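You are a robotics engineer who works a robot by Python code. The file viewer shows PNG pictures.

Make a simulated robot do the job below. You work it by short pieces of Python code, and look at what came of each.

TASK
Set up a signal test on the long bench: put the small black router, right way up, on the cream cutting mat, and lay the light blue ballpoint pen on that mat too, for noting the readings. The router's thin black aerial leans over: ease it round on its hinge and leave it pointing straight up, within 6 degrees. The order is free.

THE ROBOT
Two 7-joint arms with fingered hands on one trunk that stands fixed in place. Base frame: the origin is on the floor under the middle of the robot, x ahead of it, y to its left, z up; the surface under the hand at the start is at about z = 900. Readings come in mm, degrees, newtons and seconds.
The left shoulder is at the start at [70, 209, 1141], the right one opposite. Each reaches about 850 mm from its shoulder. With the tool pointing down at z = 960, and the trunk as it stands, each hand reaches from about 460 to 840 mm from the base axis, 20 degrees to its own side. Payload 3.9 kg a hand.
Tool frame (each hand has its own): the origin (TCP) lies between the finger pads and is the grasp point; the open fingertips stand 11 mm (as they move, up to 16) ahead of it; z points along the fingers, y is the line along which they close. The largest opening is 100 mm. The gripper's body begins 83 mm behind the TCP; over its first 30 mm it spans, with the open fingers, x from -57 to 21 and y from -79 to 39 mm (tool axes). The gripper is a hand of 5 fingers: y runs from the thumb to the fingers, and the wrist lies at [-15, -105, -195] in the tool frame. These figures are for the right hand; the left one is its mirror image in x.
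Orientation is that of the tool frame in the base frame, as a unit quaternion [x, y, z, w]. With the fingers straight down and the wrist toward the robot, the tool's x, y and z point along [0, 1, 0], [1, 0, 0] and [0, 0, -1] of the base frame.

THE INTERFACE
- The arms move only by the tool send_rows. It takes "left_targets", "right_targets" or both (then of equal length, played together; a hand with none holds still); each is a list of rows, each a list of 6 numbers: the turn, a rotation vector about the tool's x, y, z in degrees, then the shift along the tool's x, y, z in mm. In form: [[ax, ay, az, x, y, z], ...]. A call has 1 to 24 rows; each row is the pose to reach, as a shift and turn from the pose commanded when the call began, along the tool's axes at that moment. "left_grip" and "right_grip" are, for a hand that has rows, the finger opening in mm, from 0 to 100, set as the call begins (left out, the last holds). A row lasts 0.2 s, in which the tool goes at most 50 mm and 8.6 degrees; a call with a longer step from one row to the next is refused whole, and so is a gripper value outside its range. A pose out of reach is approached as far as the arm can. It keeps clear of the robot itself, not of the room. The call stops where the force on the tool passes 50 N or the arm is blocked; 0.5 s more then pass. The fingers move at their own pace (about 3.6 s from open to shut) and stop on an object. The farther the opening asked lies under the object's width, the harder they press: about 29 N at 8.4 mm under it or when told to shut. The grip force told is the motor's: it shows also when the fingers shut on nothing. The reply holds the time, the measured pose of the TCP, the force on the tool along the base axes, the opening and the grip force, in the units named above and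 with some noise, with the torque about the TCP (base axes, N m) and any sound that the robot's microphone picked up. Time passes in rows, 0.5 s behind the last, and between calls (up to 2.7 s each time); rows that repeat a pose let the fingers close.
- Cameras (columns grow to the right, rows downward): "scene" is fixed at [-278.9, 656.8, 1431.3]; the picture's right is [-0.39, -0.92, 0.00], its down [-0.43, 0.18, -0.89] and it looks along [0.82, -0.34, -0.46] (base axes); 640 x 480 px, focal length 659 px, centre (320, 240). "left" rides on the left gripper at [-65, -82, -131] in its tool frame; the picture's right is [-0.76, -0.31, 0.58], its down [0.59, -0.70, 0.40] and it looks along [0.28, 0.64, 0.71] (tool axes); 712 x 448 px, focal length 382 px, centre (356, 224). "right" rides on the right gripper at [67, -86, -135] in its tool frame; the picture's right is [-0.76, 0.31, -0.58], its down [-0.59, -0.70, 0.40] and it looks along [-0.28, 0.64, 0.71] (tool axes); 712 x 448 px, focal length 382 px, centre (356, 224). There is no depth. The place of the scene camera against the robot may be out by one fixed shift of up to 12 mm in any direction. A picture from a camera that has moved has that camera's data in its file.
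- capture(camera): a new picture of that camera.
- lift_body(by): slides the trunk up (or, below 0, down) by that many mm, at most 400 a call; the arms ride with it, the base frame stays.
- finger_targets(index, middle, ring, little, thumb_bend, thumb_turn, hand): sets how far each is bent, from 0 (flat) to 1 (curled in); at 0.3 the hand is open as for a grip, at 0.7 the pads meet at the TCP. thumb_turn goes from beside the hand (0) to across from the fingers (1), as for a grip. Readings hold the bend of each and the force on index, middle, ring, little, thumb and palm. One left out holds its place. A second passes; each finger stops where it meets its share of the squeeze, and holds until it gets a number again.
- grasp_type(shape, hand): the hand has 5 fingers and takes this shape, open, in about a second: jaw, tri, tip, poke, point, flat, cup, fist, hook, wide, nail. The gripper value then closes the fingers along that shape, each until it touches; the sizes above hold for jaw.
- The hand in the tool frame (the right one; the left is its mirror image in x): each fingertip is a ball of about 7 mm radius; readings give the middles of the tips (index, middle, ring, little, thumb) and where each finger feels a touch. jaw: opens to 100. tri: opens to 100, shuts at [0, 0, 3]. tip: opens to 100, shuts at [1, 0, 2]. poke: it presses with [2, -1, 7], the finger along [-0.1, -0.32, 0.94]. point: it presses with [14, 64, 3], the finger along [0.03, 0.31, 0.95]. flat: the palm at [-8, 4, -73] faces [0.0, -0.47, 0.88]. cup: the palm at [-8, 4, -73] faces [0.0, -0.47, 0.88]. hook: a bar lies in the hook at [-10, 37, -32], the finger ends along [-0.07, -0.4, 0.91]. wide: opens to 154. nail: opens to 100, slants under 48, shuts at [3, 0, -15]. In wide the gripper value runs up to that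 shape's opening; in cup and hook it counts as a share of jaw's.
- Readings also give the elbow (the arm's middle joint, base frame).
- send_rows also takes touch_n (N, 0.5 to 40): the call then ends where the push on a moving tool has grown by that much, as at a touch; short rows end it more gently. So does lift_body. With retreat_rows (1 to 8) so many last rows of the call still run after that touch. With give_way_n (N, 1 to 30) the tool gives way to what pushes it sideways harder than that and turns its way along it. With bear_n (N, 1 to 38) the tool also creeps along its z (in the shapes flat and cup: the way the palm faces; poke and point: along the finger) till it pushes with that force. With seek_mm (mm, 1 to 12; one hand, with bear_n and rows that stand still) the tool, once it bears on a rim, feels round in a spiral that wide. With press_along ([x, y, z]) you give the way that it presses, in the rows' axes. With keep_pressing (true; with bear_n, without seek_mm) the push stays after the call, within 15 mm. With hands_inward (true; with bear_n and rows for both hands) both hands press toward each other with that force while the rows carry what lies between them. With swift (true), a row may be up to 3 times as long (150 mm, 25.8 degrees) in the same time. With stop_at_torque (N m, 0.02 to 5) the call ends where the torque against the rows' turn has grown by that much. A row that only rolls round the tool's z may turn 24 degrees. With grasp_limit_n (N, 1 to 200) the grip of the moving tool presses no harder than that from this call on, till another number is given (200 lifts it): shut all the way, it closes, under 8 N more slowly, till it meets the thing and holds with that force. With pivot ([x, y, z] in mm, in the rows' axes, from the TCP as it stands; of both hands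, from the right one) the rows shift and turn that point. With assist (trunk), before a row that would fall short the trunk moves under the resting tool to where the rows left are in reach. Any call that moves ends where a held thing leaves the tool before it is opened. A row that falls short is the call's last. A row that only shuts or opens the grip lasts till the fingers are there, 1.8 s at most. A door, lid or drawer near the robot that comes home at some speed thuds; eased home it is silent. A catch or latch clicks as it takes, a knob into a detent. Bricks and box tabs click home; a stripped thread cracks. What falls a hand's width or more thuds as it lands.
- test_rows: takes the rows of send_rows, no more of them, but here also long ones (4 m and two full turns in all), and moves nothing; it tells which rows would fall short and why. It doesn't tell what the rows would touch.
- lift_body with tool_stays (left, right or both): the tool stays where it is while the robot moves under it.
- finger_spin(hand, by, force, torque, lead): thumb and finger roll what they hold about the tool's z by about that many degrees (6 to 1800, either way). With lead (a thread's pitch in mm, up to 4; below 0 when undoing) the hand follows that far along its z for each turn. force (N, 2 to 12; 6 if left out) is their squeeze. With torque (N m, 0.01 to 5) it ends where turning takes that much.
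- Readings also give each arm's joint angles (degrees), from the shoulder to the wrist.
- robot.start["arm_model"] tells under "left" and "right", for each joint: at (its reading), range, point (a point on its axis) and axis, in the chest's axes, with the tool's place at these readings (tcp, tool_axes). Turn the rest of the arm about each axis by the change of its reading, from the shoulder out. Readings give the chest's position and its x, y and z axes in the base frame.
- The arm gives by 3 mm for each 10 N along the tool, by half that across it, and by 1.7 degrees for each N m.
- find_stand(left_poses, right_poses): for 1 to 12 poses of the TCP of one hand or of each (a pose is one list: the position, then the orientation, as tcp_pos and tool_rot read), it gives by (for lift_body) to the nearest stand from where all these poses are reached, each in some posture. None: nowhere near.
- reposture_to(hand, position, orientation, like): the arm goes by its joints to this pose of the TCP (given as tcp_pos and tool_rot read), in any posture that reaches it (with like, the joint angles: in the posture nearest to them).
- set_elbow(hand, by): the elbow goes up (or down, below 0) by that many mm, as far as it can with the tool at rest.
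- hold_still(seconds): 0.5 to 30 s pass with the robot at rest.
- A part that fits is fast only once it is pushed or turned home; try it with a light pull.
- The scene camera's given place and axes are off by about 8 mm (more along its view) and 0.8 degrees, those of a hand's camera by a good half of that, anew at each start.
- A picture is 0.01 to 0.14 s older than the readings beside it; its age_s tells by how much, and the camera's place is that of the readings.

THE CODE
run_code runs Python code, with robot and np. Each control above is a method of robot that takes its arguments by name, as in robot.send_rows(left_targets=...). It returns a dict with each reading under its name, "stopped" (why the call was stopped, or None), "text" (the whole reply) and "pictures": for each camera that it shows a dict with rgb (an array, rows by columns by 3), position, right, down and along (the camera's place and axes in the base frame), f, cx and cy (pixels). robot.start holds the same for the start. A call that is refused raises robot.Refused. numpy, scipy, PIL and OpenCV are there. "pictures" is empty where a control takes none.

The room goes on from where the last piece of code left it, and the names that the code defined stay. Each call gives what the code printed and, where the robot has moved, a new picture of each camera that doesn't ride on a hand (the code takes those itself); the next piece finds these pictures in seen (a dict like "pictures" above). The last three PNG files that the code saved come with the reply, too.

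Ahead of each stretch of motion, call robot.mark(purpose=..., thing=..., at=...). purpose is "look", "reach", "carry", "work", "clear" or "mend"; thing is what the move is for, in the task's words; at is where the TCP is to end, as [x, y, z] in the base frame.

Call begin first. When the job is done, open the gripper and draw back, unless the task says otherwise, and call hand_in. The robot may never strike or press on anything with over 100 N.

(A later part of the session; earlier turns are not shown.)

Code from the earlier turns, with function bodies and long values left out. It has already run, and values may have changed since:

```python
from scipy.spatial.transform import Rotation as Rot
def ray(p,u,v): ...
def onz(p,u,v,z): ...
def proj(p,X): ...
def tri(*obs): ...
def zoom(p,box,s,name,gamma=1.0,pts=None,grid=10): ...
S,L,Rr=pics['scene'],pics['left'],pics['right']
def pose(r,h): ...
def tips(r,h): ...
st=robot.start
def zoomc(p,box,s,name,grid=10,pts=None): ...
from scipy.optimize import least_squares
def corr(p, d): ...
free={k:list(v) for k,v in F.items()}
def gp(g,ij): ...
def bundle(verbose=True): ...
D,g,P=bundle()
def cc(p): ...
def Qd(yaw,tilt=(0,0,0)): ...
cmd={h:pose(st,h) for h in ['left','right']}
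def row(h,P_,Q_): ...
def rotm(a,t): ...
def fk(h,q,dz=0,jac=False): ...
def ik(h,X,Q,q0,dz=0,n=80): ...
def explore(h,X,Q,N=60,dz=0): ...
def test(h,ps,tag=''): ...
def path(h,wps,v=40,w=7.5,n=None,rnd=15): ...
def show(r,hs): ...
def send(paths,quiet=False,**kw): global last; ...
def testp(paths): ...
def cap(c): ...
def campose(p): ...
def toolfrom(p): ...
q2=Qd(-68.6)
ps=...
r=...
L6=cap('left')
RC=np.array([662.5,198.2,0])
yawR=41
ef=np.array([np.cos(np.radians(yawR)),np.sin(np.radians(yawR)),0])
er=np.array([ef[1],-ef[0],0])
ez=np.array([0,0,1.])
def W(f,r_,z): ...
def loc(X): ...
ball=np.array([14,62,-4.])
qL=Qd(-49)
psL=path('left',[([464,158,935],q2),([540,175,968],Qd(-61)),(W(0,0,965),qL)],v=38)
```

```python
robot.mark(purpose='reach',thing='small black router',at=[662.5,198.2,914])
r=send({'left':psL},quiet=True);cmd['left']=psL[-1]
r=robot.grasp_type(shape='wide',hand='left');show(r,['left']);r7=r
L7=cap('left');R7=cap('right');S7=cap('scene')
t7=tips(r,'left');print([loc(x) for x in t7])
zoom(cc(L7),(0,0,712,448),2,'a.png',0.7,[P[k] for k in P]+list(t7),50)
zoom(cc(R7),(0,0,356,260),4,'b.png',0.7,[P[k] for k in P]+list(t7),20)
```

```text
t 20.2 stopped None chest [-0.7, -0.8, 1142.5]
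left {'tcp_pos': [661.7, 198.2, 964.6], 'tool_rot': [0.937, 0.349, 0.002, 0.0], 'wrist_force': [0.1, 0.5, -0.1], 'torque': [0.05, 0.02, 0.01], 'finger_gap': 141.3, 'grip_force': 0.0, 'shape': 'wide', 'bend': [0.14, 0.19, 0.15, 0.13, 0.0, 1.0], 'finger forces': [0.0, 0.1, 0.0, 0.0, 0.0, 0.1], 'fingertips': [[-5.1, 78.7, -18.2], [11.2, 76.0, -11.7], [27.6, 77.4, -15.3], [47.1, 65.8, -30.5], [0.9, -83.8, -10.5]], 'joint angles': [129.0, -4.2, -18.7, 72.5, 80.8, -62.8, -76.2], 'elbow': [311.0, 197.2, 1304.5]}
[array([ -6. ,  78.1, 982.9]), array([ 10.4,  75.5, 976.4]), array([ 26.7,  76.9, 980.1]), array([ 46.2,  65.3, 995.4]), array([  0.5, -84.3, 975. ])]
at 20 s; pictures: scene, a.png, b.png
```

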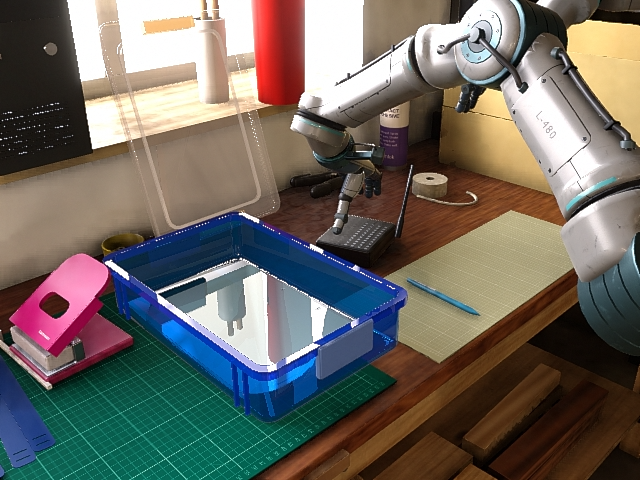

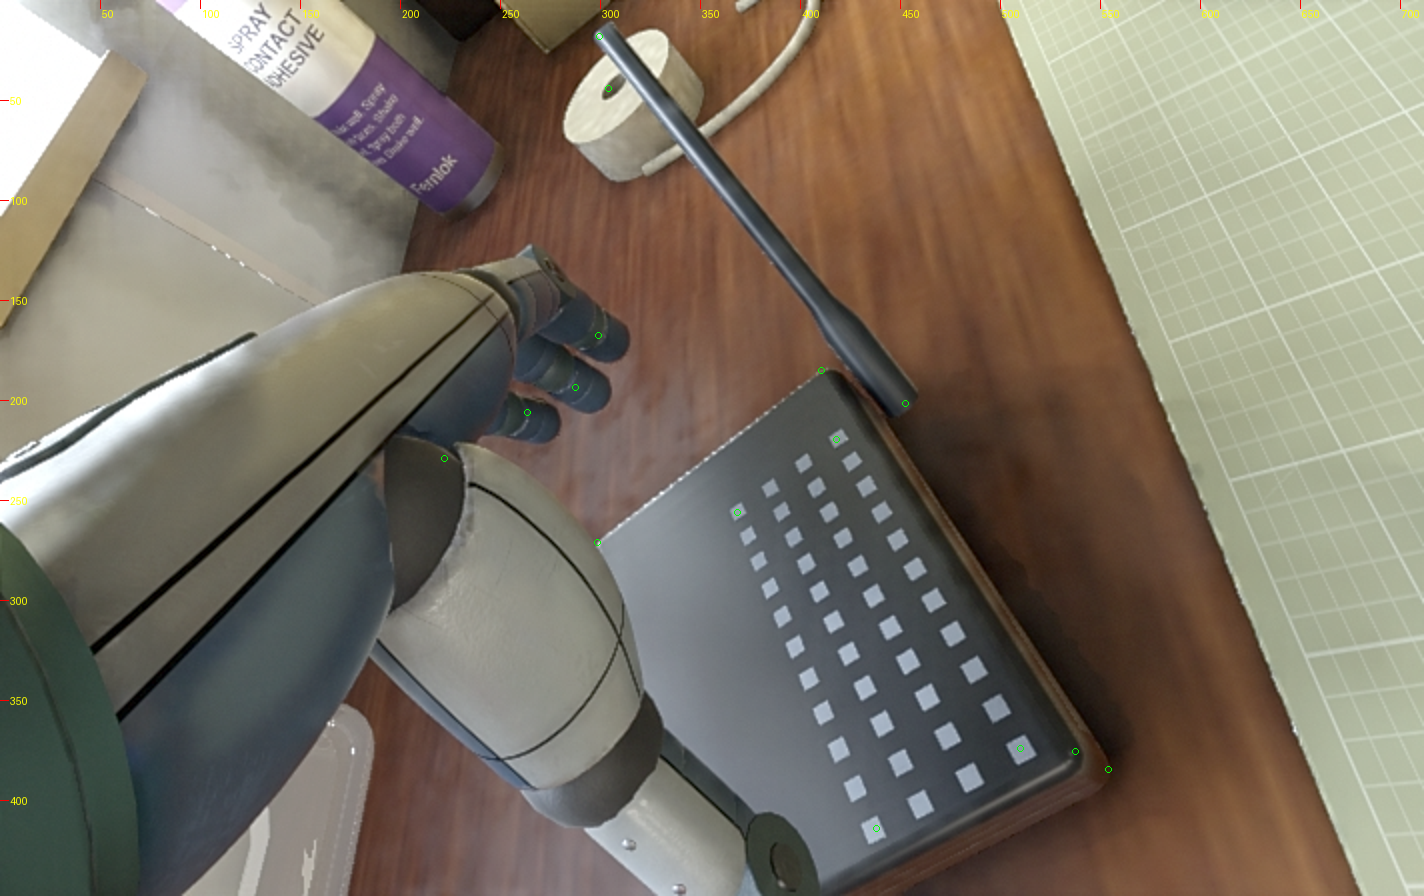

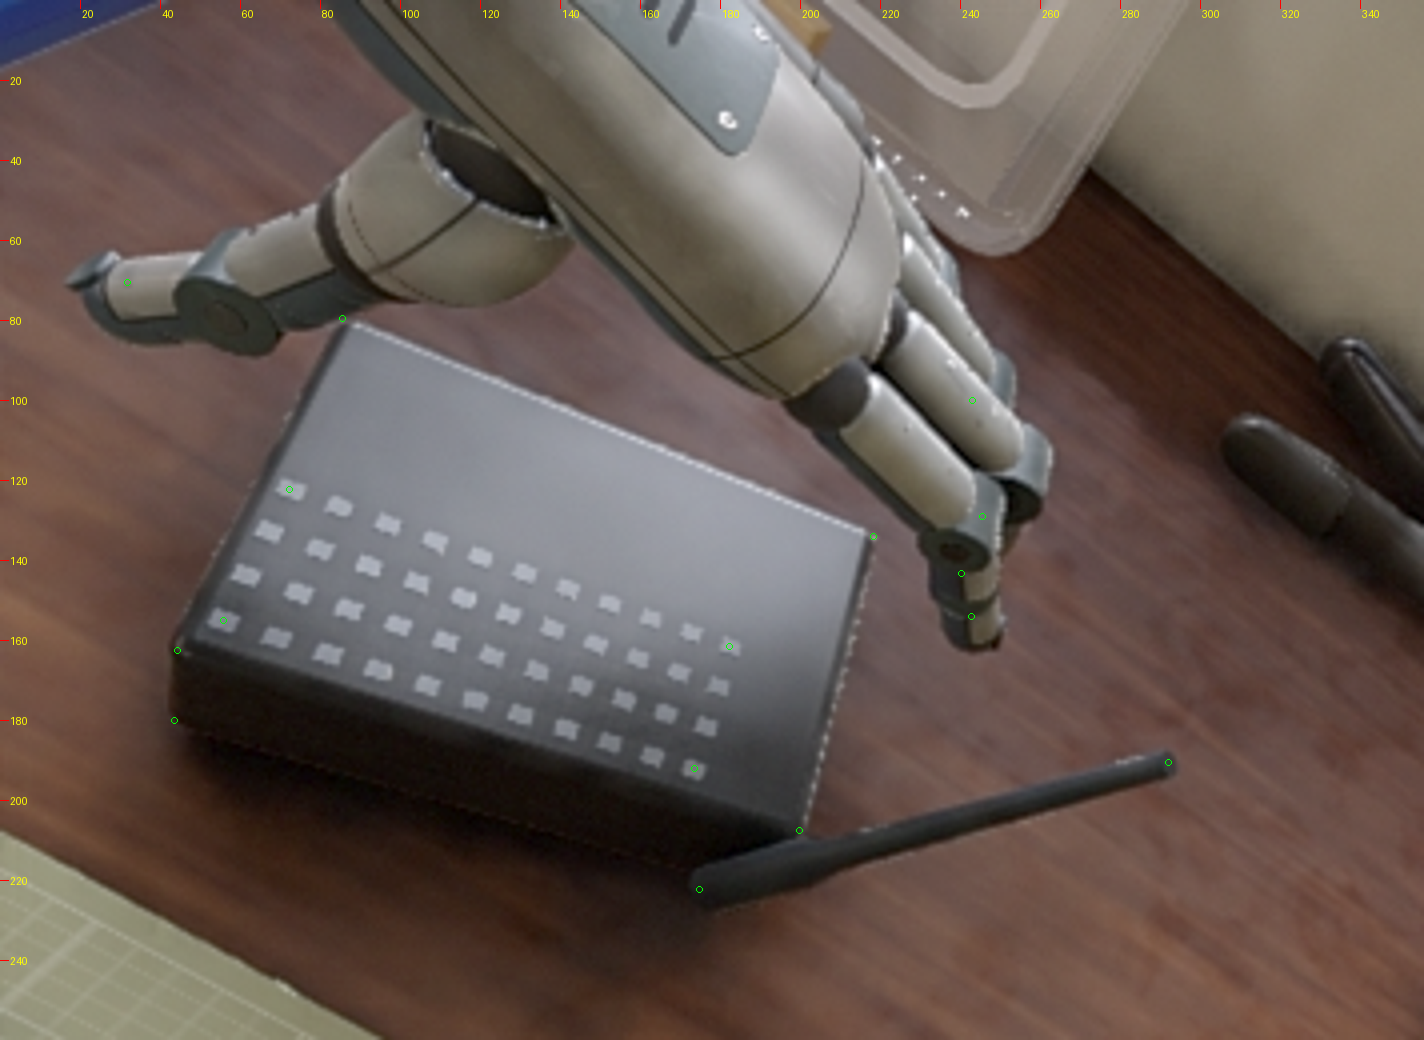

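```python
free['d1'].append((L7,510.3,374.5));free['d2'].append((L7,437,414.7));free['d3'].append((L7,419.3,219));free['d4'].append((L7,369,256))
free['tip'].append((L7,301.5,14.5));free['hole'].append((L7,307,42.5));free['base'].append((L7,452.5,202))
D,g,P=bundle(False);print({k:loc(v) for k,v in P.items()},D)
Pt,Qt=pose(r7,'left')
for n,a,b in [('thumbIP',(387,431),(57,79)),('indexPIP',(274,133),(239,138)),('thumbMCP',(297,378),(90,57)),('indexMCP',(240,150),(207,97))]:
    X,e=tri((cc(L7),*a),(cc(R7),*b));print(n,Qt.inv().apply(X-Pt),e)
def onx(p,u,v,x):
    Pt,Qt=toolfrom(p);o,d=ray(cc(p),u,v);o=Qt.inv().apply(o-Pt);d=Qt.inv().apply(d);return o+d*(x-o[0])/d[0]
for x in (-8,-10,-12): print('jaw100 IP',onx(L,398,410,x),'wide IP',onx(L7,387,431,x),'jaw PIP',onx(L,310,177,x-6),'wide PIP',onx(L7,274,133,x-6))
P0,Q0=pose(st,'right');X,e=tri((cc(S),521.5,111.3),(cc(Rr),315,440));print('right jaw IP',Q0.inv().apply(X-P0),e)
X,e=tri((cc(S),465,89),(cc(Rr),408,188));print('right jaw PIP',Q0.inv().apply(X-P0),e)
```

```text
{'A': array([ 47.6, -62.1, 933.6]), 'B': array([ 46.7,  60.6, 933.7]), 'C': array([-47. ,  59.8, 933.7]), 'D': array([-48.4, -61.3, 933.8]), 'd1': array([-40. , -56.5, 935.9]), 'd2': array([ -3.7, -56.4, 935.8]), 'd3': array([-40.6,  34. , 935.8]), 'd4': array([ -4.3,  34. , 935.9]), 'Dbot': array([-48.5, -62. , 904.4]), 'tip': array([ -59.3,  111.5, 1028.1]), 'base': array([-59.7,  44.4, 915.9]), 'hole': array([-32.7, 314.4, 927.3])} {'scene': array([-1.7, -6.8, 10.7,  1. , -0.3,  0.5]), 'left': array([  1.4,   0.8, -17.7,   0.2,   0.2,  -0.2]), 'right': array([ 0.1, -3.1, -4. ,  0.1, -0.2, -0.2])}
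thumbIP [ -7.9 -65.4 -25.5] [0.7214031921278173, 0.7214031921280991]
indexPIP [-17.   64.1 -52.8] [0.6756972940453985, 0.675697294045369]
thumbMCP [ -1.5 -48.5 -54.8] [0.6941859747356279, 0.6941859747353618]
indexMCP [-14.7  29.2 -77.9] [0.7234316374753946, 0.7234316374756362]
jaw100 IP [ -8.  -59.4 -19.3] wide IP [ -8.  -66.2 -31.2] jaw PIP [-14.   47.8 -33. ] wide PIP [-14.   65.9 -52.7]
jaw100 IP [-10.  -60.5 -23.4] wide IP [-10.  -67.1 -34.8] jaw PIP [-16.   42.7 -37. ] wide PIP [-16.   60.1 -55.9]
jaw100 IP [-12.  -61.6 -27.4] wide IP [-12.  -68.  -38.5] jaw PIP [-18.   37.6 -40.9] wide PIP [-18.   54.3 -59.2]
right jaw IP [  7.2 -60.5 -18.5] [0.22426582394172043, 0.2242658239417955]
right jaw PIP [ 15.9  41.3 -36.7] [0.16569663594244066, 0.1656966359426623]
at 20 s; pictures: none, as the robot has not moved
```

```python
qL=Qd(-49,(6,0,0))
r=send({'left':path('left',[(W(0,-4.5,916.5),qL)],v=18)},left_grip=152,grasp_limit_n=18)
print([loc(x) for x in tips(r,'left')])
if not r['stopped'] and max(r['left_finger forces'])<1:
    r=send({'left':[cmd['left']]},left_grip=90)
    print([loc(x) for x in tips(r,'left')])
L8=cap('left');R8=cap('right');t8=tips(r,'left')
zoom(cc(L8),(0,0,712,448),2,'a.png',0.7,[P[k] for k in P]+list(t8),50)
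zoom(cc(R8),(0,0,356,260),4,'b.png',0.7,[P[k] for k in P]+list(t8),20)
zoom(cc(cap('scene')),(290,150,430,280),7,'c.png',0.6,[P[k] for k in P]+list(t8),20)
```

```text
t 21.8 stopped None chest [1.0, -0.6, 1143.9]
left {'tcp_pos': [658.5, 203.1, 915.5], 'tool_rot': [0.936, 0.349, -0.02, -0.048], 'wrist_force': [-0.1, 0.2, -0.4], 'torque': [-0.02, -0.01, 0.03], 'finger_gap': 152.8, 'grip_force': 0.1, 'shape': 'wide', 'bend': [0.12, 0.14, 0.11, 0.0, 0.0, 1.0], 'finger forces': [0.1, 0.0, 0.0, 0.1, 0.0, 0.1], 'fingertips': [[-7.0, 80.6, -19.2], [10.9, 82.7, -15.7], [28.0, 82.7, -19.4], [47.2, 74.5, -41.0], [-0.1, -85.4, -14.2]], 'joint angles': [122.4, -6.7, -21.1, 69.0, 79.1, -61.8, -73.9], 'elbow': [327.4, 183.3, 1274.3]}
>> left joints allow a turn about the tool's z of: [40.0, -30.0]
[array([ -6.9,  75.8, 926.3]), array([ 11. ,  77.6, 922.5]), array([ 28.1,  78. , 926.1]), array([ 47.4,  72.1, 948.4]), array([  0.3, -89.8, 938.5])]
t 22.9 stopped None chest [-0.2, -1.1, 1143.2]
left {'tcp_pos': [660.4, 201.6, 919.1], 'tool_rot': [0.936, 0.349, -0.016, -0.046], 'wrist_force': [1.4, -1.5, 5.2], 'mean force': [1.99, -1.67, 3.19], 'torque': [0.01, 0.01, -0.09], 'finger_gap': 132.7, 'grip_force': 5.2, 'shape': 'wide', 'bend': [0.19, 0.22, 0.18, 0.17, 0.0, 1.0], 'finger forces': [5.3, 1.7, 0.5, 0.6, 5.3, 0.0], 'fingertips': [[-6.8, 73.7, -11.7], [11.6, 71.8, -4.8], [27.3, 74.7, -12.0], [42.8, 64.3, -28.3], [0.3, -74.4, -5.7]], 'touch': [[-8.1, 63.2, -23.3], [11.2, 62.9, -22.0], [28.5, 63.1, -22.5], [43.1, 63.3, -22.6], [1.6, -61.5, -10.5]], 'joint angles': [122.7, -6.8, -21.0, 68.9, 79.1, -61.9, -73.8], 'elbow': [328.1, 183.6, 1275.1]}
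>> left joints allow a turn about the tool's z of: [40.0, -30.0]
[array([ -6.3,  70.5, 923.6]), array([ 12.1,  68. , 916.9]), array([ 27.8,  71.6, 923.8]), array([ 43.3,  62.9, 941.1]), array([  1.1, -77.4, 932. ])]
at 23 s; pictures: scene, a.png, b.png, c.png
```

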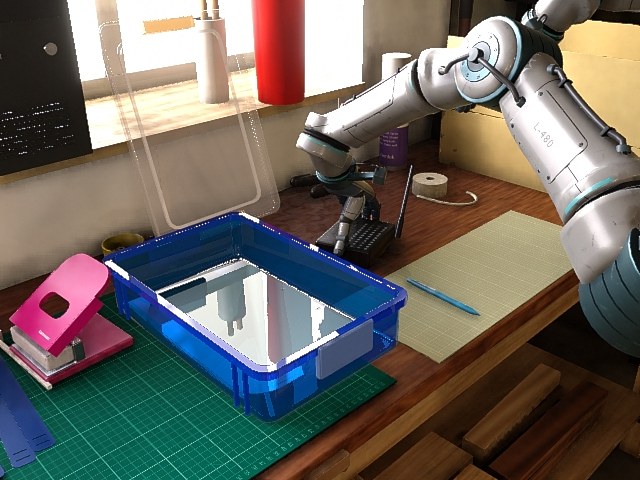

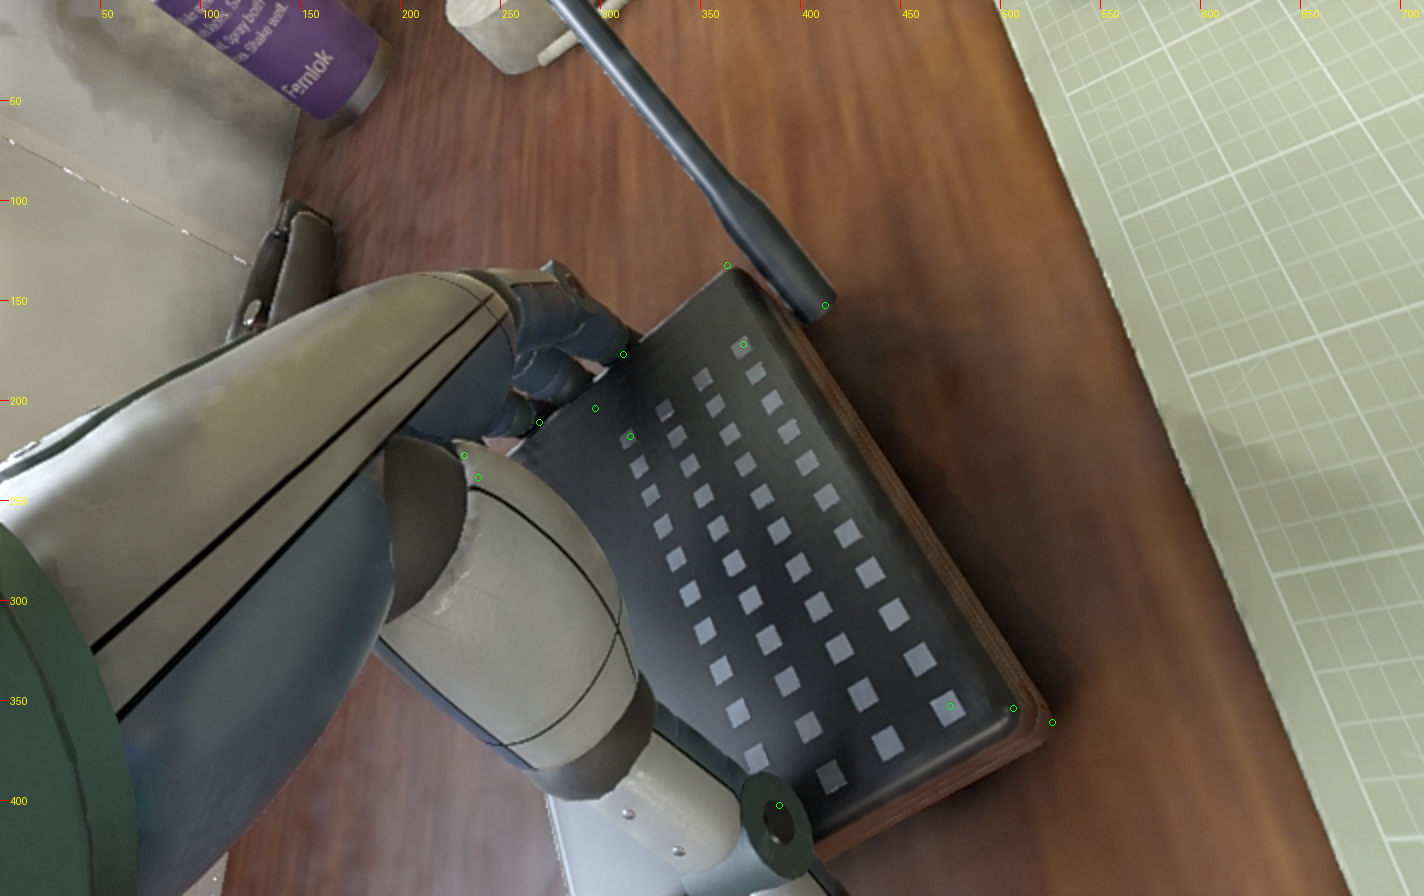

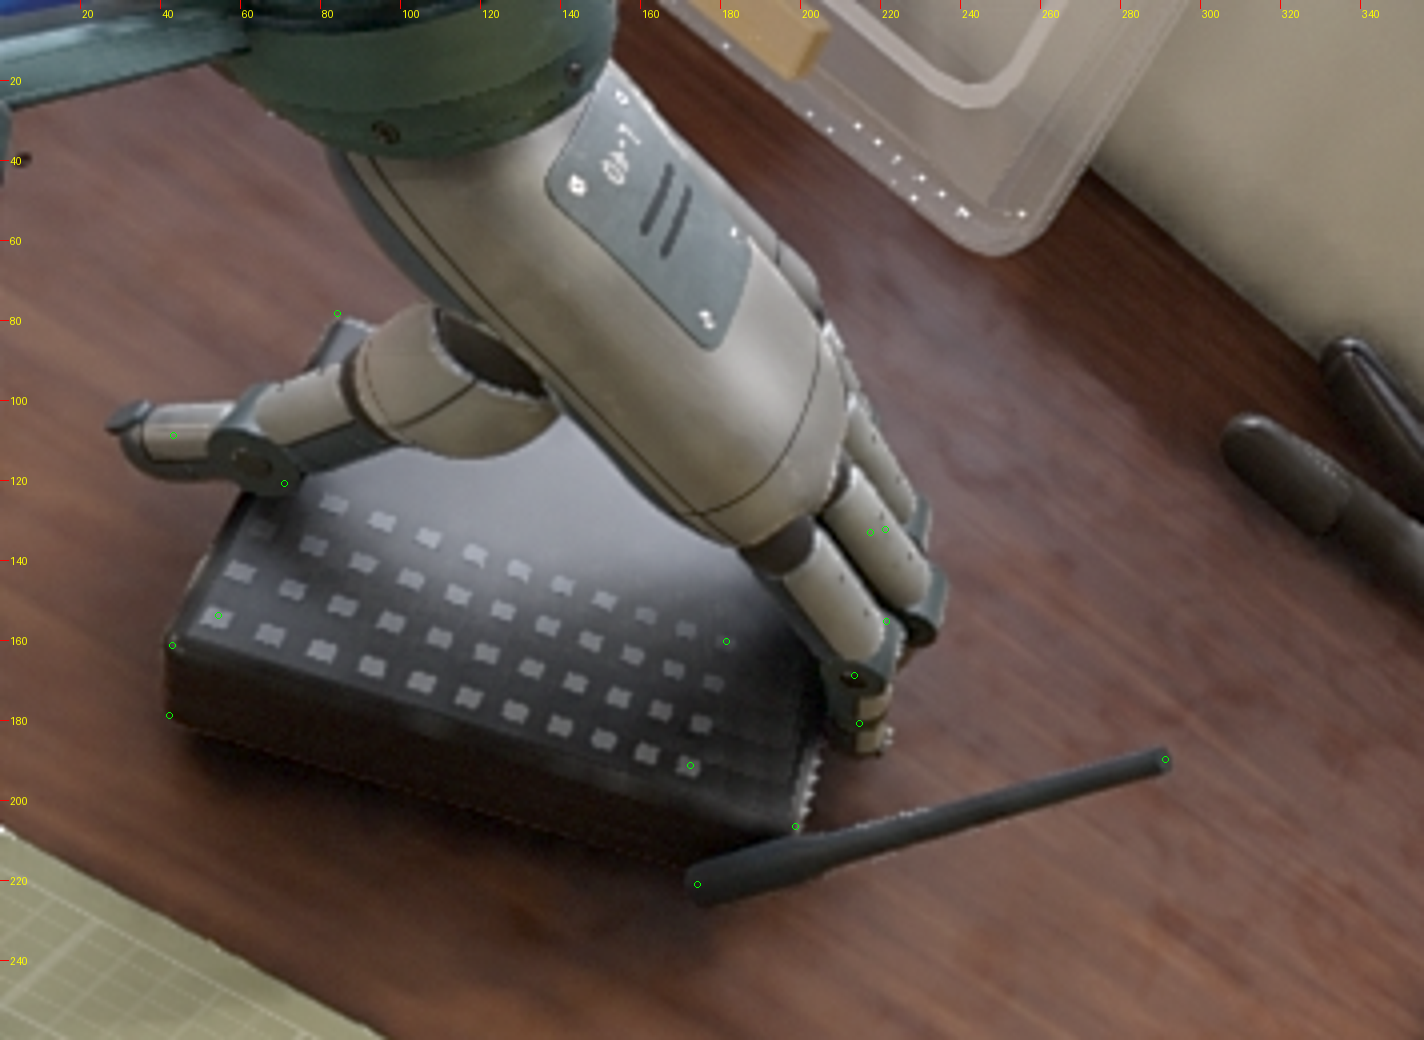

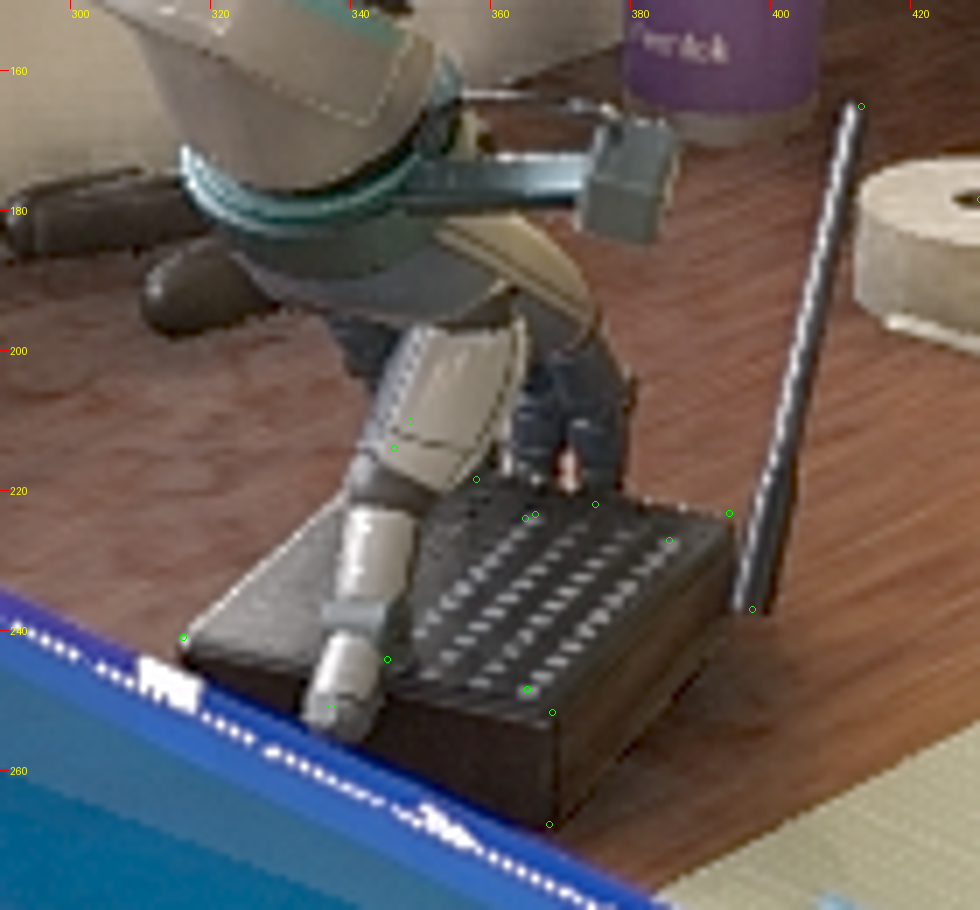

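```python
r=robot.finger_targets(thumb_bend=0.17,hand='left');show(r,['left']);print([loc(x) for x in tips(r,'left')])
R8=cap('right');t8=tips(r,'left')
zoom(cc(R8),(0,0,356,260),4,'b.png',0.7,[P[k] for k in P]+list(t8),20)
zoom(cc(cap('left')),(200,100,600,448),3,'a.png',0.7,[P[k] for k in P]+list(t8),50)
```

```text
t 24.0 stopped None chest [-0.6, -0.7, 1143.2]
left {'tcp_pos': [658.1, 200.9, 919.4], 'tool_rot': [0.935, 0.35, -0.015, -0.045], 'wrist_force': [-1.3, -1.5, 3.8], 'mean force': [-0.33, -2.05, 4.5], 'torque': [-0.15, -0.21, -0.06], 'finger_gap': 130.2, 'grip_force': 8.0, 'shape': 'fingers', 'bend': [0.19, 0.22, 0.17, 0.17, 0.01, 1.0], 'finger forces': [4.5, 2.3, 0.4, 2.2, 6.9, 0.0], 'fingertips': [[-7.3, 71.3, -11.0], [11.3, 70.9, -5.5], [28.4, 76.1, -11.8], [43.5, 62.9, -28.1], [11.0, -71.2, -4.2]], 'touch': [[-6.8, 62.1, -23.1], [11.4, 63.9, -22.5], [29.0, 63.9, -23.3], [43.0, 63.5, -23.3], [9.8, -61.6, -10.6]], 'joint angles': [122.9, -6.8, -20.9, 69.5, 79.4, -61.4, -74.5], 'elbow': [323.4, 183.8, 1277.2]}
[array([ -8.8,  67.1, 923.6]), array([  9.8,  66.2, 918.2]), array([ 26.9,  71.9, 924. ]), array([ 41.9,  60.3, 941.6]), array([  9.4, -75.4, 930.4])]
at 24 s; pictures: scene, b.png, a.png
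```

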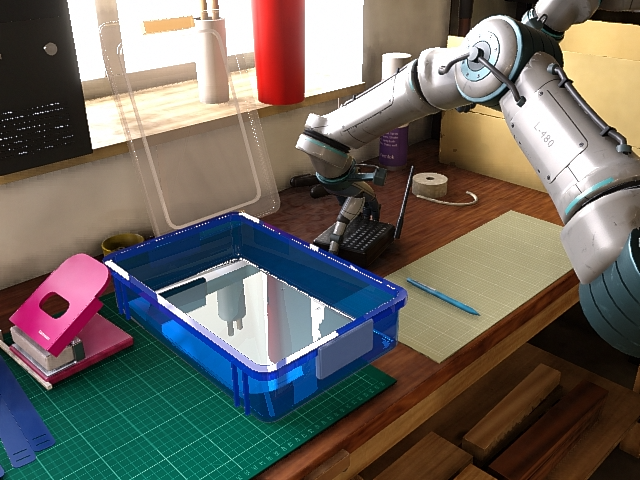

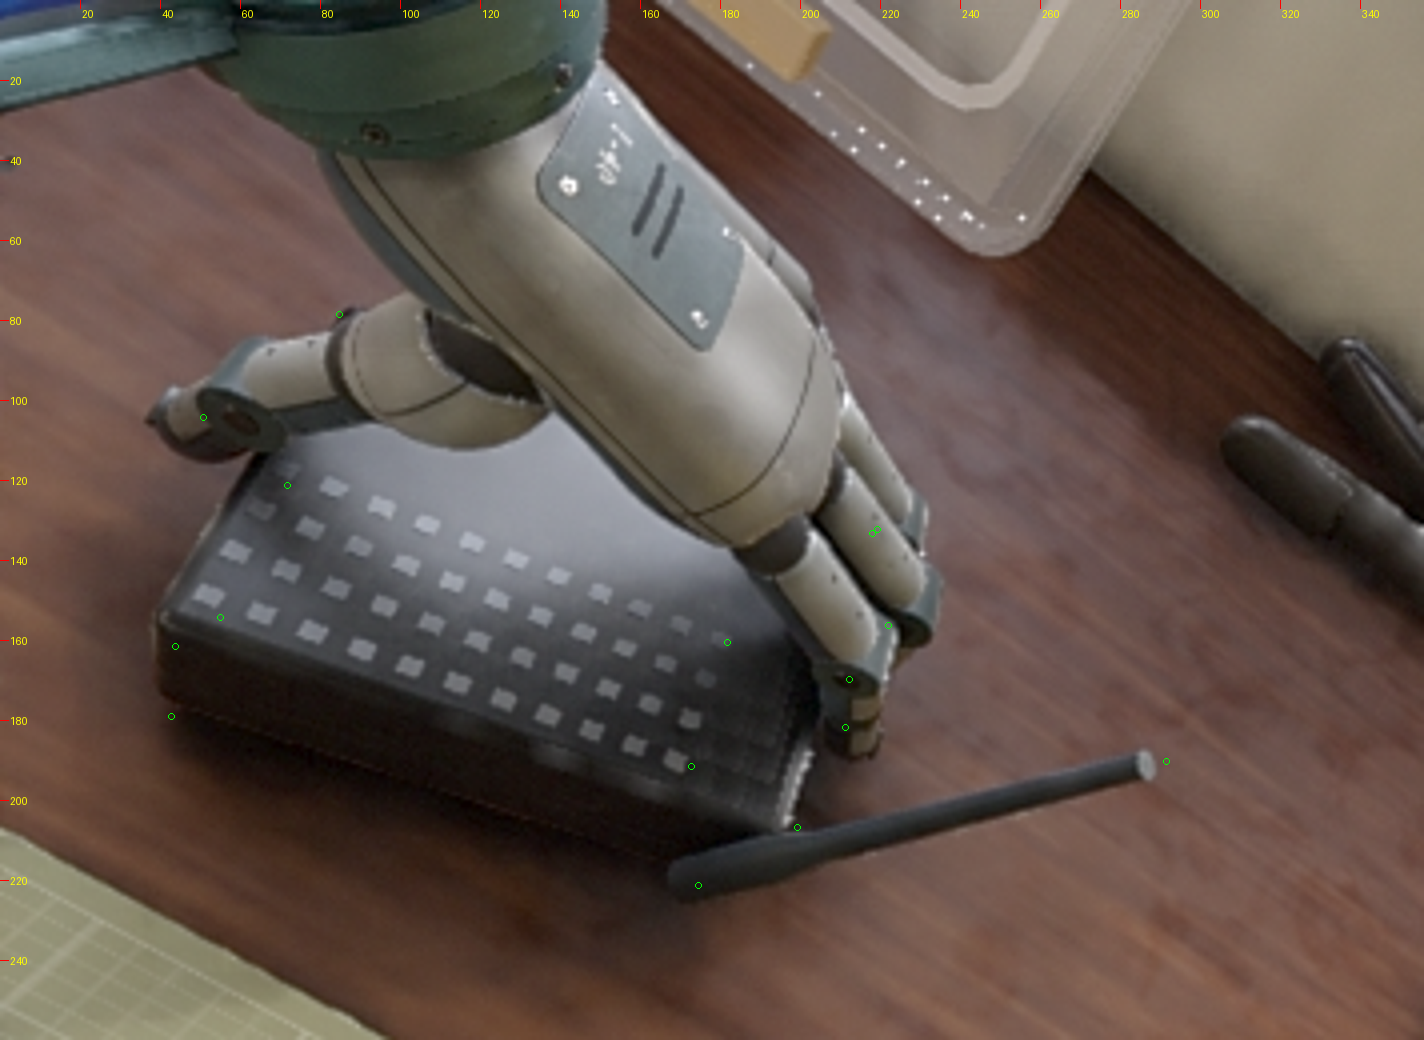

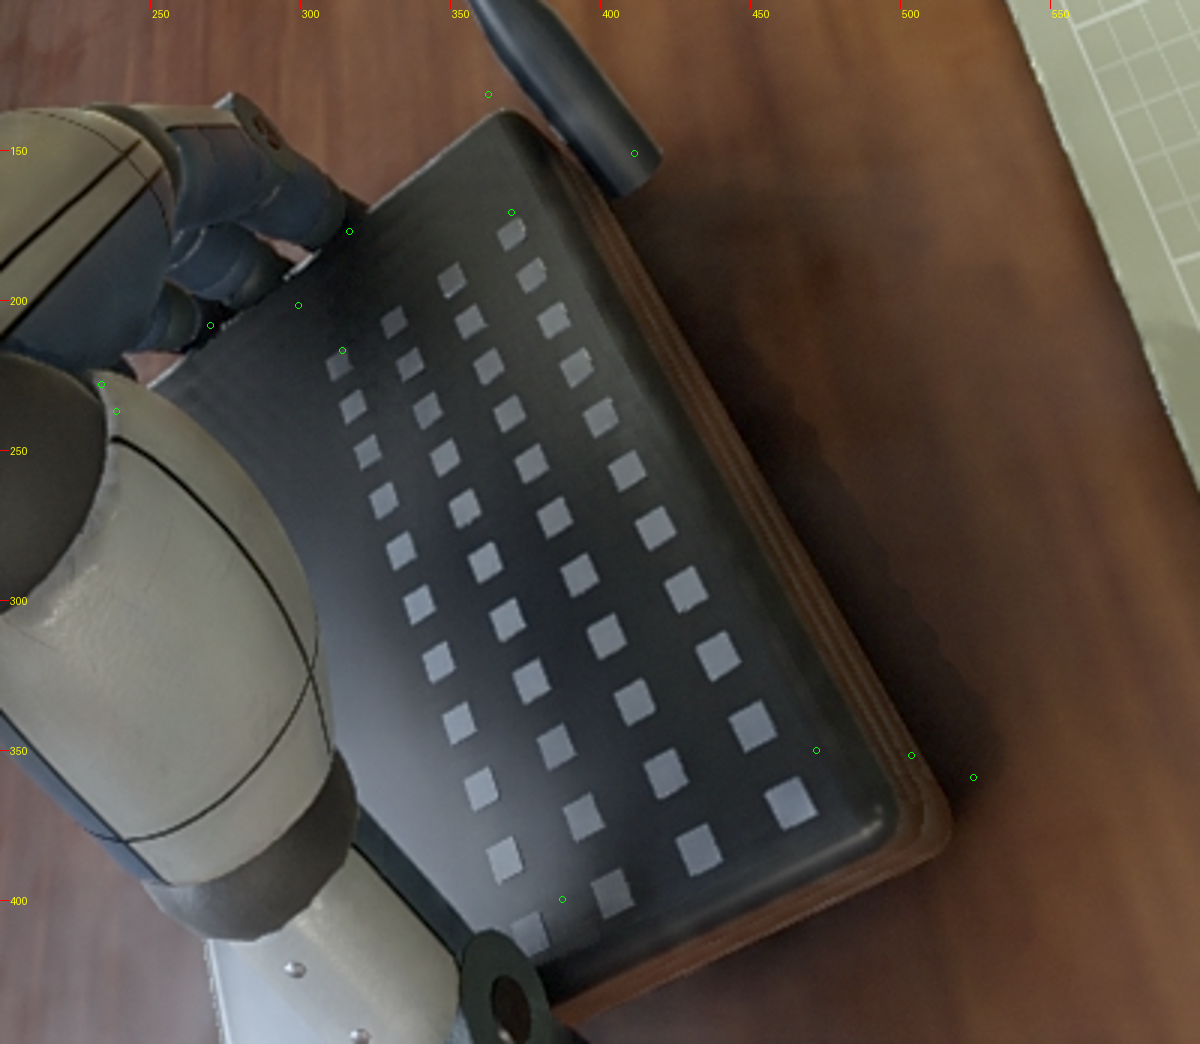

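```python
L9=cap('left');R9=cap('right');S9=cap('scene')
Pt,Qt=toolfrom(L9)
X,e=tri((cc(L9),372,436),(cc(R9),59,104.3));print('IP',Qt.inv().apply(X-Pt),loc(X),e)
MOD={k:loc(P[k]) for k in ['d1','d2','d3','d4','A','B','C','D','Dbot','tip','base']}
def place(x,m):
    # x: cx,cy,yaw[,dz,rx,ry]
    x=np.r_[x,np.zeros(6-len(x))]
    R=Rot.from_euler('z',x[2],degrees=True)*Rot.from_rotvec([x[4],x[5],0],degrees=True)
    return np.array([x[0],x[1],920+x[3]])+R.apply([m[0],-m[1],m[2]-920])
def fitrouter(obs,x0):
    s=least_squares(lambda x:np.concatenate([proj(cc(p),place(x,MOD[k]))-[u,v] for p,k,u,v in obs]),x0);print(np.round(s.x,2).tolist(),s.fun);return s.x
xr=fitrouter([(L9,'d1',463.7,367.3),(L9,'d3',370.7,178),(L9,'d4',313,221.7),(R9,'d1',52.3,148.7),(R9,'d3',169,190)],[662,198,41])
zoom(cc(S9),(300,200,400,280),10,'c.png',0.6,[place(xr,m) for m in MOD.values()]+list(t8),20)
```

```text
IP [  0.8 -64.  -24.9] [ -1.1 -66.4 949.5] [0.3233904292934241, 0.32339042929330164]
[663.53, 201.41, 38.68] [ 0.5  0.1  0.  -0.3  0.1 -0.2  0.4 -1.   0.4 -1. ]
at 24 s; pictures: c.png
```

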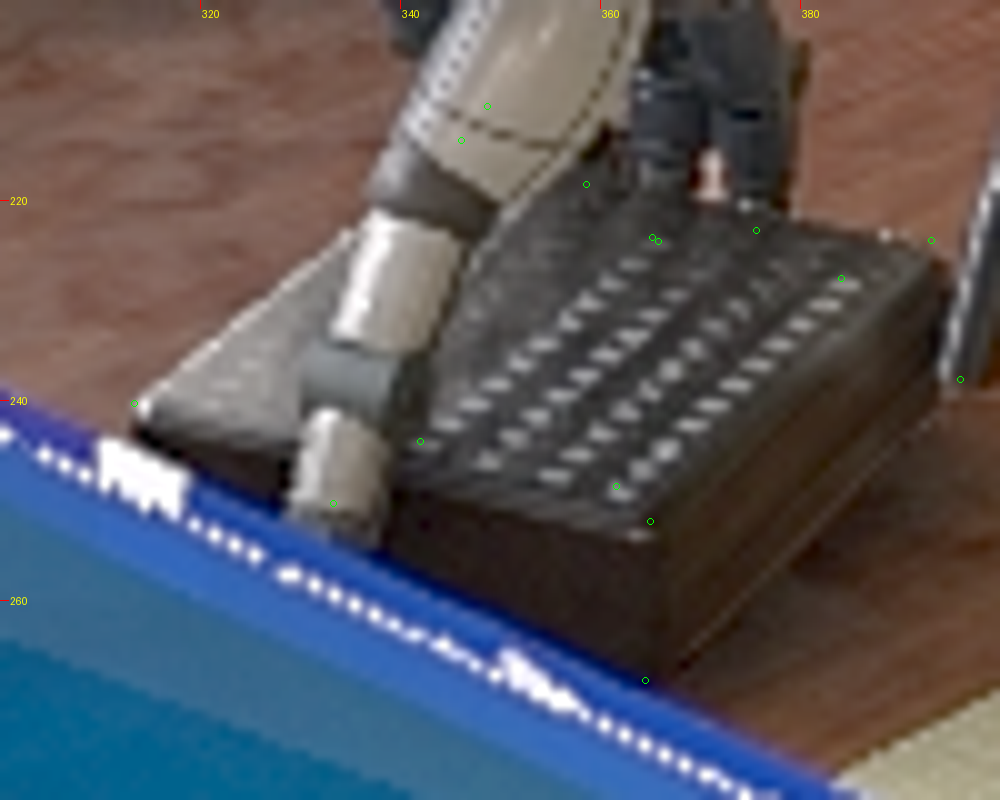

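```python
r=robot.finger_targets(thumb_bend=0.42,hand='left');show(r,['left']);print([loc(x) for x in tips(r,'left')])
robot.mark(purpose='reach',thing="router's thin black aerial",at=[685,20,975])
r=robot.grasp_type(shape='point',hand='right');show(r,['left','right']);r10=r
L10=cap('left');R10=cap('right');t8=tips(r,'left')
pts=[place(xr,m) for m in MOD.values()]+list(t8)+list(tips(r,'right'))
zoom(cc(R10),(0,0,480,320),3,'b.png',0.7,pts,20)
zoom(cc(L10),(200,100,600,448),3,'a.png',0.7,pts,50)
```

```text
t 24.9 stopped None chest [-0.4, -0.6, 1143.2]
left {'tcp_pos': [658.3, 201.1, 919.3], 'tool_rot': [0.936, 0.349, -0.016, -0.045], 'wrist_force': [-0.8, -0.4, 4.0], 'mean force': [-1.06, -0.55, 3.93], 'torque': [-0.15, -0.23, -0.19], 'finger_gap': 130.5, 'grip_force': 6.1, 'shape': 'fingers', 'bend': [0.2, 0.22, 0.18, 0.17, 0.01, 1.0], 'finger forces': [3.1, 1.6, 0.4, 1.9, 5.3, 0.0], 'fingertips': [[-7.3, 71.3, -11.0], [11.3, 70.9, -5.5], [27.8, 75.1, -13.5], [43.5, 62.9, -28.1], [16.2, -71.3, -5.3]], 'touch': [[-6.8, 60.7, -22.6], [11.0, 62.3, -22.1], [28.9, 63.9, -22.4], [42.4, 62.6, -23.4], [15.3, -61.8, -11.0]], 'joint angles': [122.9, -6.7, -20.9, 69.4, 79.4, -61.5, -74.6], 'elbow': [325.9, 185.2, 1276.5]}
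[array([ -8.7,  67.1, 923.4]), array([  9.9,  66.2, 918. ]), array([ 26.4,  71.2, 925.6]), array([ 42.1,  60.4, 941.3]), array([ 15. , -75.4, 931.4])]
t 26.5 stopped None chest [-0.5, -0.7, 1143.2]
left {'tcp_pos': [658.3, 201.1, 919.3], 'tool_rot': [0.936, 0.348, -0.015, -0.045], 'wrist_force': [-1.0, -0.2, 3.8], 'torque': [-0.13, -0.23, -0.17], 'finger_gap': 130.5, 'grip_force': 6.1, 'shape': 'fingers', 'bend': [0.2, 0.22, 0.18, 0.19, 0.01, 1.0], 'finger forces': [3.0, 1.7, 0.4, 1.6, 5.4, 0.1], 'fingertips': [[-5.6, 71.7, -11.0], [11.3, 70.9, -5.5], [29.2, 74.9, -13.4], [44.2, 62.8, -28.2], [16.2, -71.3, -5.3]], 'touch': [[-7.1, 60.4, -22.7], [10.6, 62.2, -22.0], [30.1, 63.5, -23.8], [44.5, 63.5, -23.0], [15.6, -61.7, -11.0]], 'joint angles': [122.8, -6.6, -20.9, 69.3, 79.4, -61.7, -74.6], 'elbow': [326.4, 185.1, 1276.2]}
right {'tcp_pos': [587.2, -0.3, 1136.6], 'tool_rot': [0.582, 0.813, 0.0, 0.0], 'wrist_force': [0.4, -0.1, 0.0], 'torque': [0.03, -0.02, -0.01], 'finger_gap': 0.0, 'grip_force': 0.1, 'shape': 'point', 'bend': [0.25, 0.98, 0.96, 0.95, 0.92, 0.57], 'finger forces': [0.0, 0.0, 0.0, 0.0, 0.0, 0.1], 'fingertips': [[14.5, 63.4, -4.3], [-9.9, -18.0, -42.3], [-24.0, -21.2, -44.9], [-35.9, -17.4, -45.7], [19.2, 33.1, -24.5]], 'joint angles': [136.1, 24.0, 61.6, 88.3, 89.7, 67.0, -157.2], 'elbow': [269.5, -305.3, 1328.8]}
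at 27 s; pictures: scene, b.png, a.png
```

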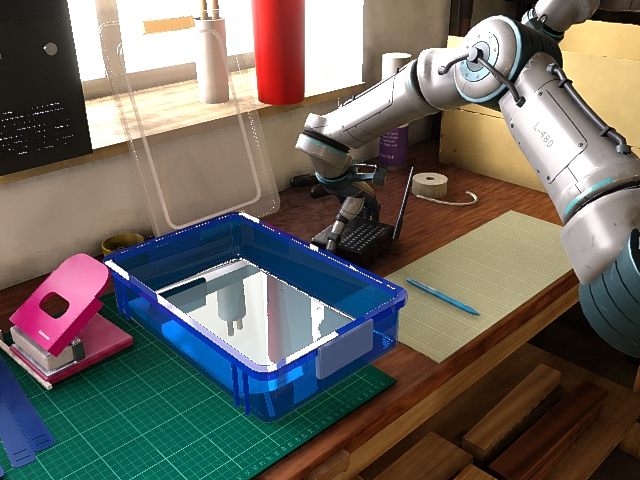

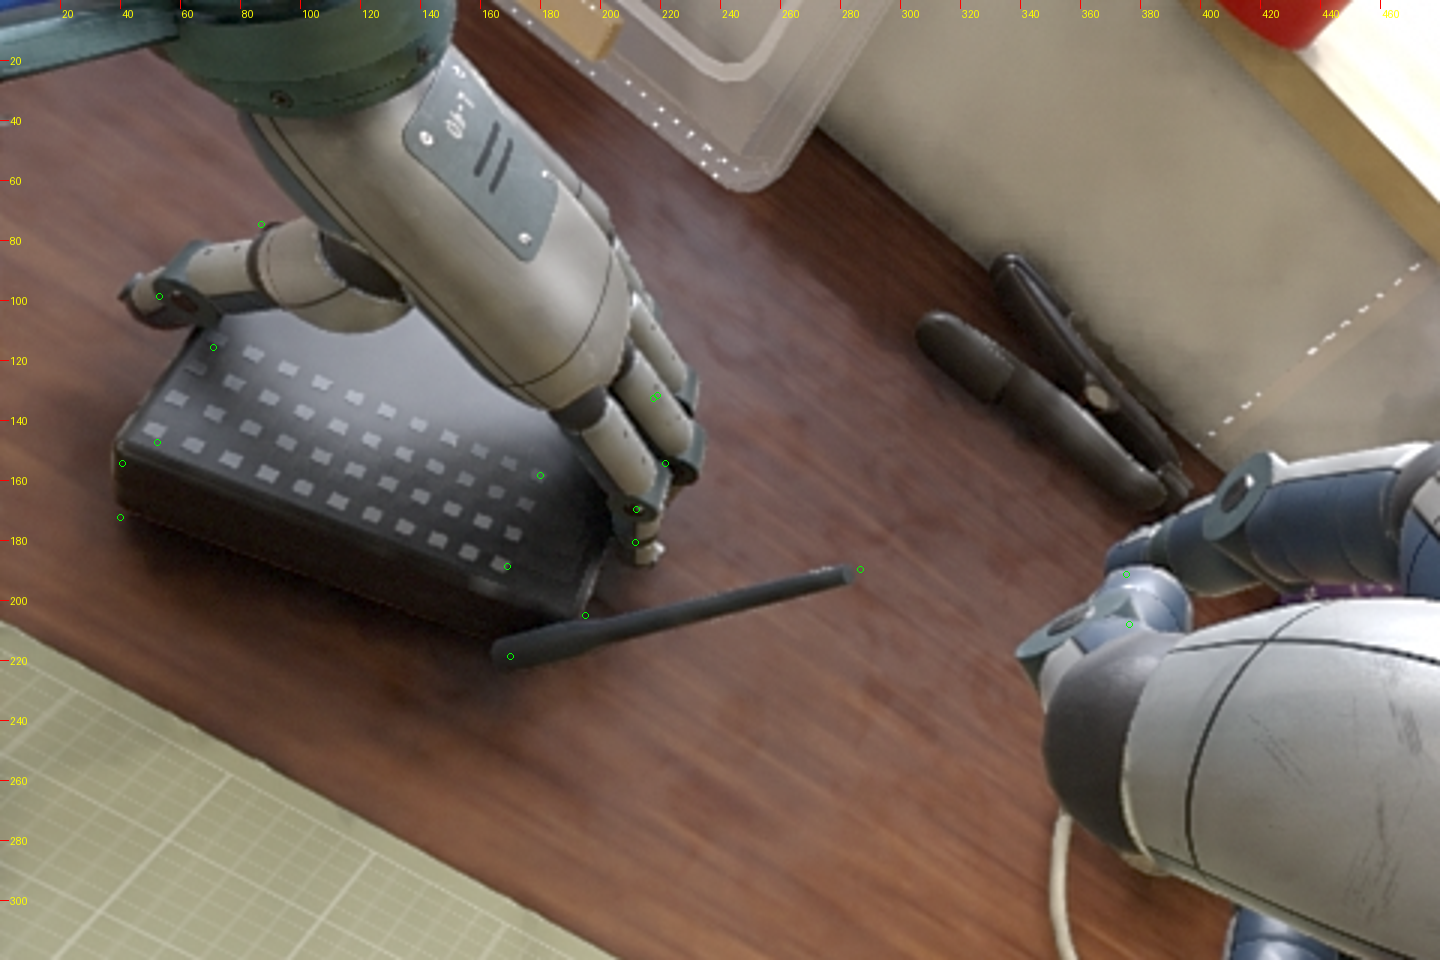

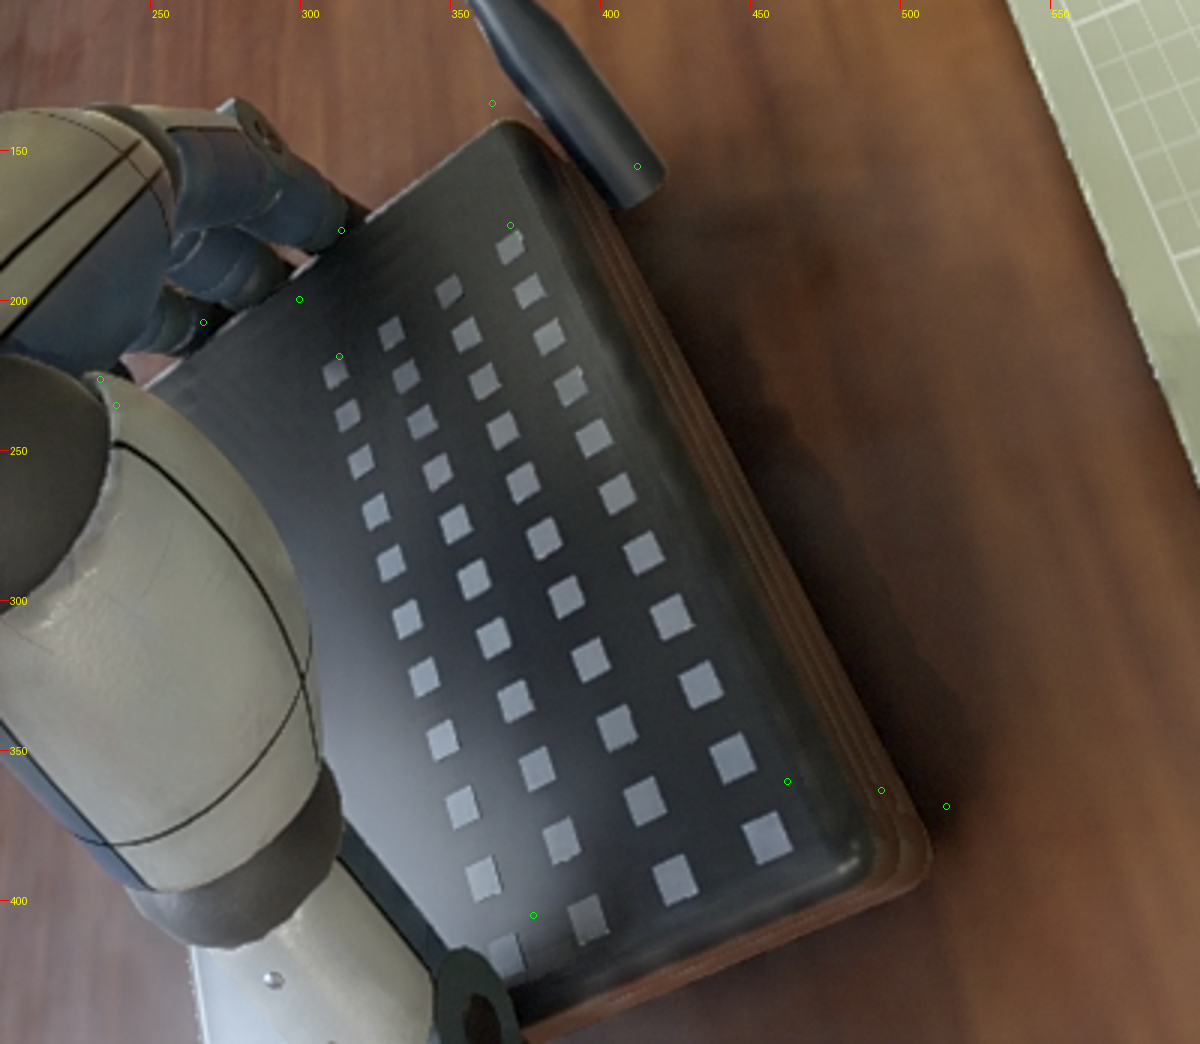

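```python
xr=fitrouter([(L10,'d1',455.7,379.3),(L10,'d3',370.3,182.3),(L10,'d4',311.7,224.7),(R10,'d1',51.3,143.3),(R10,'d3',166.3,187.7)],xr)
def setframe(x):
    global RC,ef,er,yawR
    RC=np.array([x[0],x[1],0]);yawR=x[2];ef=np.array([np.cos(np.radians(yawR)),np.sin(np.radians(yawR)),0]);er=np.array([ef[1],-ef[0],0])
setframe(xr)
ball=np.array([14.5,63.4,-4.3])
qp=Qd(yawR+2,(-33,0,0))
def fing(f,r_,z): return (W(f,r_,z)-qp.apply(ball),qp)
qm=Qd(31,(-22,0,0))
psR=path('right',[(W(-72,148,1055)-qm.apply(ball),qm),fing(-51,133,998)],v=38,w=7)
for p,q_ in psR: print(loc(p+q_.apply(ball)),loc(p+q_.apply([19,33,-24.5])),loc(p+q_.apply([67,-86,-135])))
if testp({'right':psR}):
    r=send({'right':psR});cmd['right']=psR[-1];r11=r
    L11=cap('left');R11=cap('right');S11=cap('scene')
    pts=[place(xr,m) for m in MOD.values()]+list(tips(r,'right'))
    zoom(cc(R11),(0,0,712,448),2,'b.png',0.7,pts,50)
    zoom(cc(S11),(300,130,480,280),7,'a.png',0.7,pts,20)
```

```text
[664.28, 204.92, 36.58] [-0.2 -1.6  0.   0.3  0.4 -0.6 -1.6 -2.2 -0.8 -1.7]
[-110.7  129.1 1128.6] [-139.8  116.2 1147. ] [-247.1   36.2 1250.7]
[ -97.2  135.3 1105. ] [-128.7  123.8 1120. ] [-250.7   48.3 1210.2]
[ -84.6  141.4 1081.2] [-118.2  131.5 1092.6] [-252.9   61.7 1167.8]
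[ -72.9  145.8 1056.6] [-108.   137.7 1064.2] [-253.5   74.6 1123.5]
[ -61.8  140.9 1028.6] [ -97.9  135.1 1032.8] [-252.4   81.7 1077. ]
[ -54.   135.2 1006.8] [ -90.5  131.3 1008.3] [-250.3   85.7 1040.9]
[-51. 133. 998.] [-87.6 129.8 998.4] [-249.2   87.4 1026.2]
every row is in reach
right fingertips at the last pose, as now bent (base frame): [[703.0, 69.0, 998.0], [648.0, -6.0, 985.0], [654.0, -19.0, 985.0], [663.0, -27.0, 990.0], [671.0, 50.0, 998.0]]
t 29.0 stopped None chest [-0.4, -0.7, 1143.2]
right {'tcp_pos': [671.2, 26.6, 961.0], 'tool_rot': [0.416, 0.865, 0.255, 0.122], 'wrist_force': [-0.2, 0.1, -0.4], 'torque': [-0.01, -0.03, 0.0], 'finger_gap': 93.1, 'grip_force': 0.1, 'shape': 'point', 'bend': [0.26, 1.0, 1.0, 1.0, 1.0, 0.87], 'finger forces': [0.0, 0.0, 0.0, 0.0, 0.0, 0.1], 'fingertips': [[13.6, 62.4, -3.9], [-10.3, -19.3, -45.3], [-23.1, -21.9, -51.2], [-34.2, -20.0, -54.1], [17.1, 30.1, -24.1]], 'joint angles': [94.9, 36.3, 71.6, 92.5, 17.2, 18.9, -108.2], 'elbow': [319.5, -355.8, 1155.2]}
>> right joints allow a turn about the tool's z of: [180.0, -110.0]
at 29 s; pictures: scene, b.png, a.png
```

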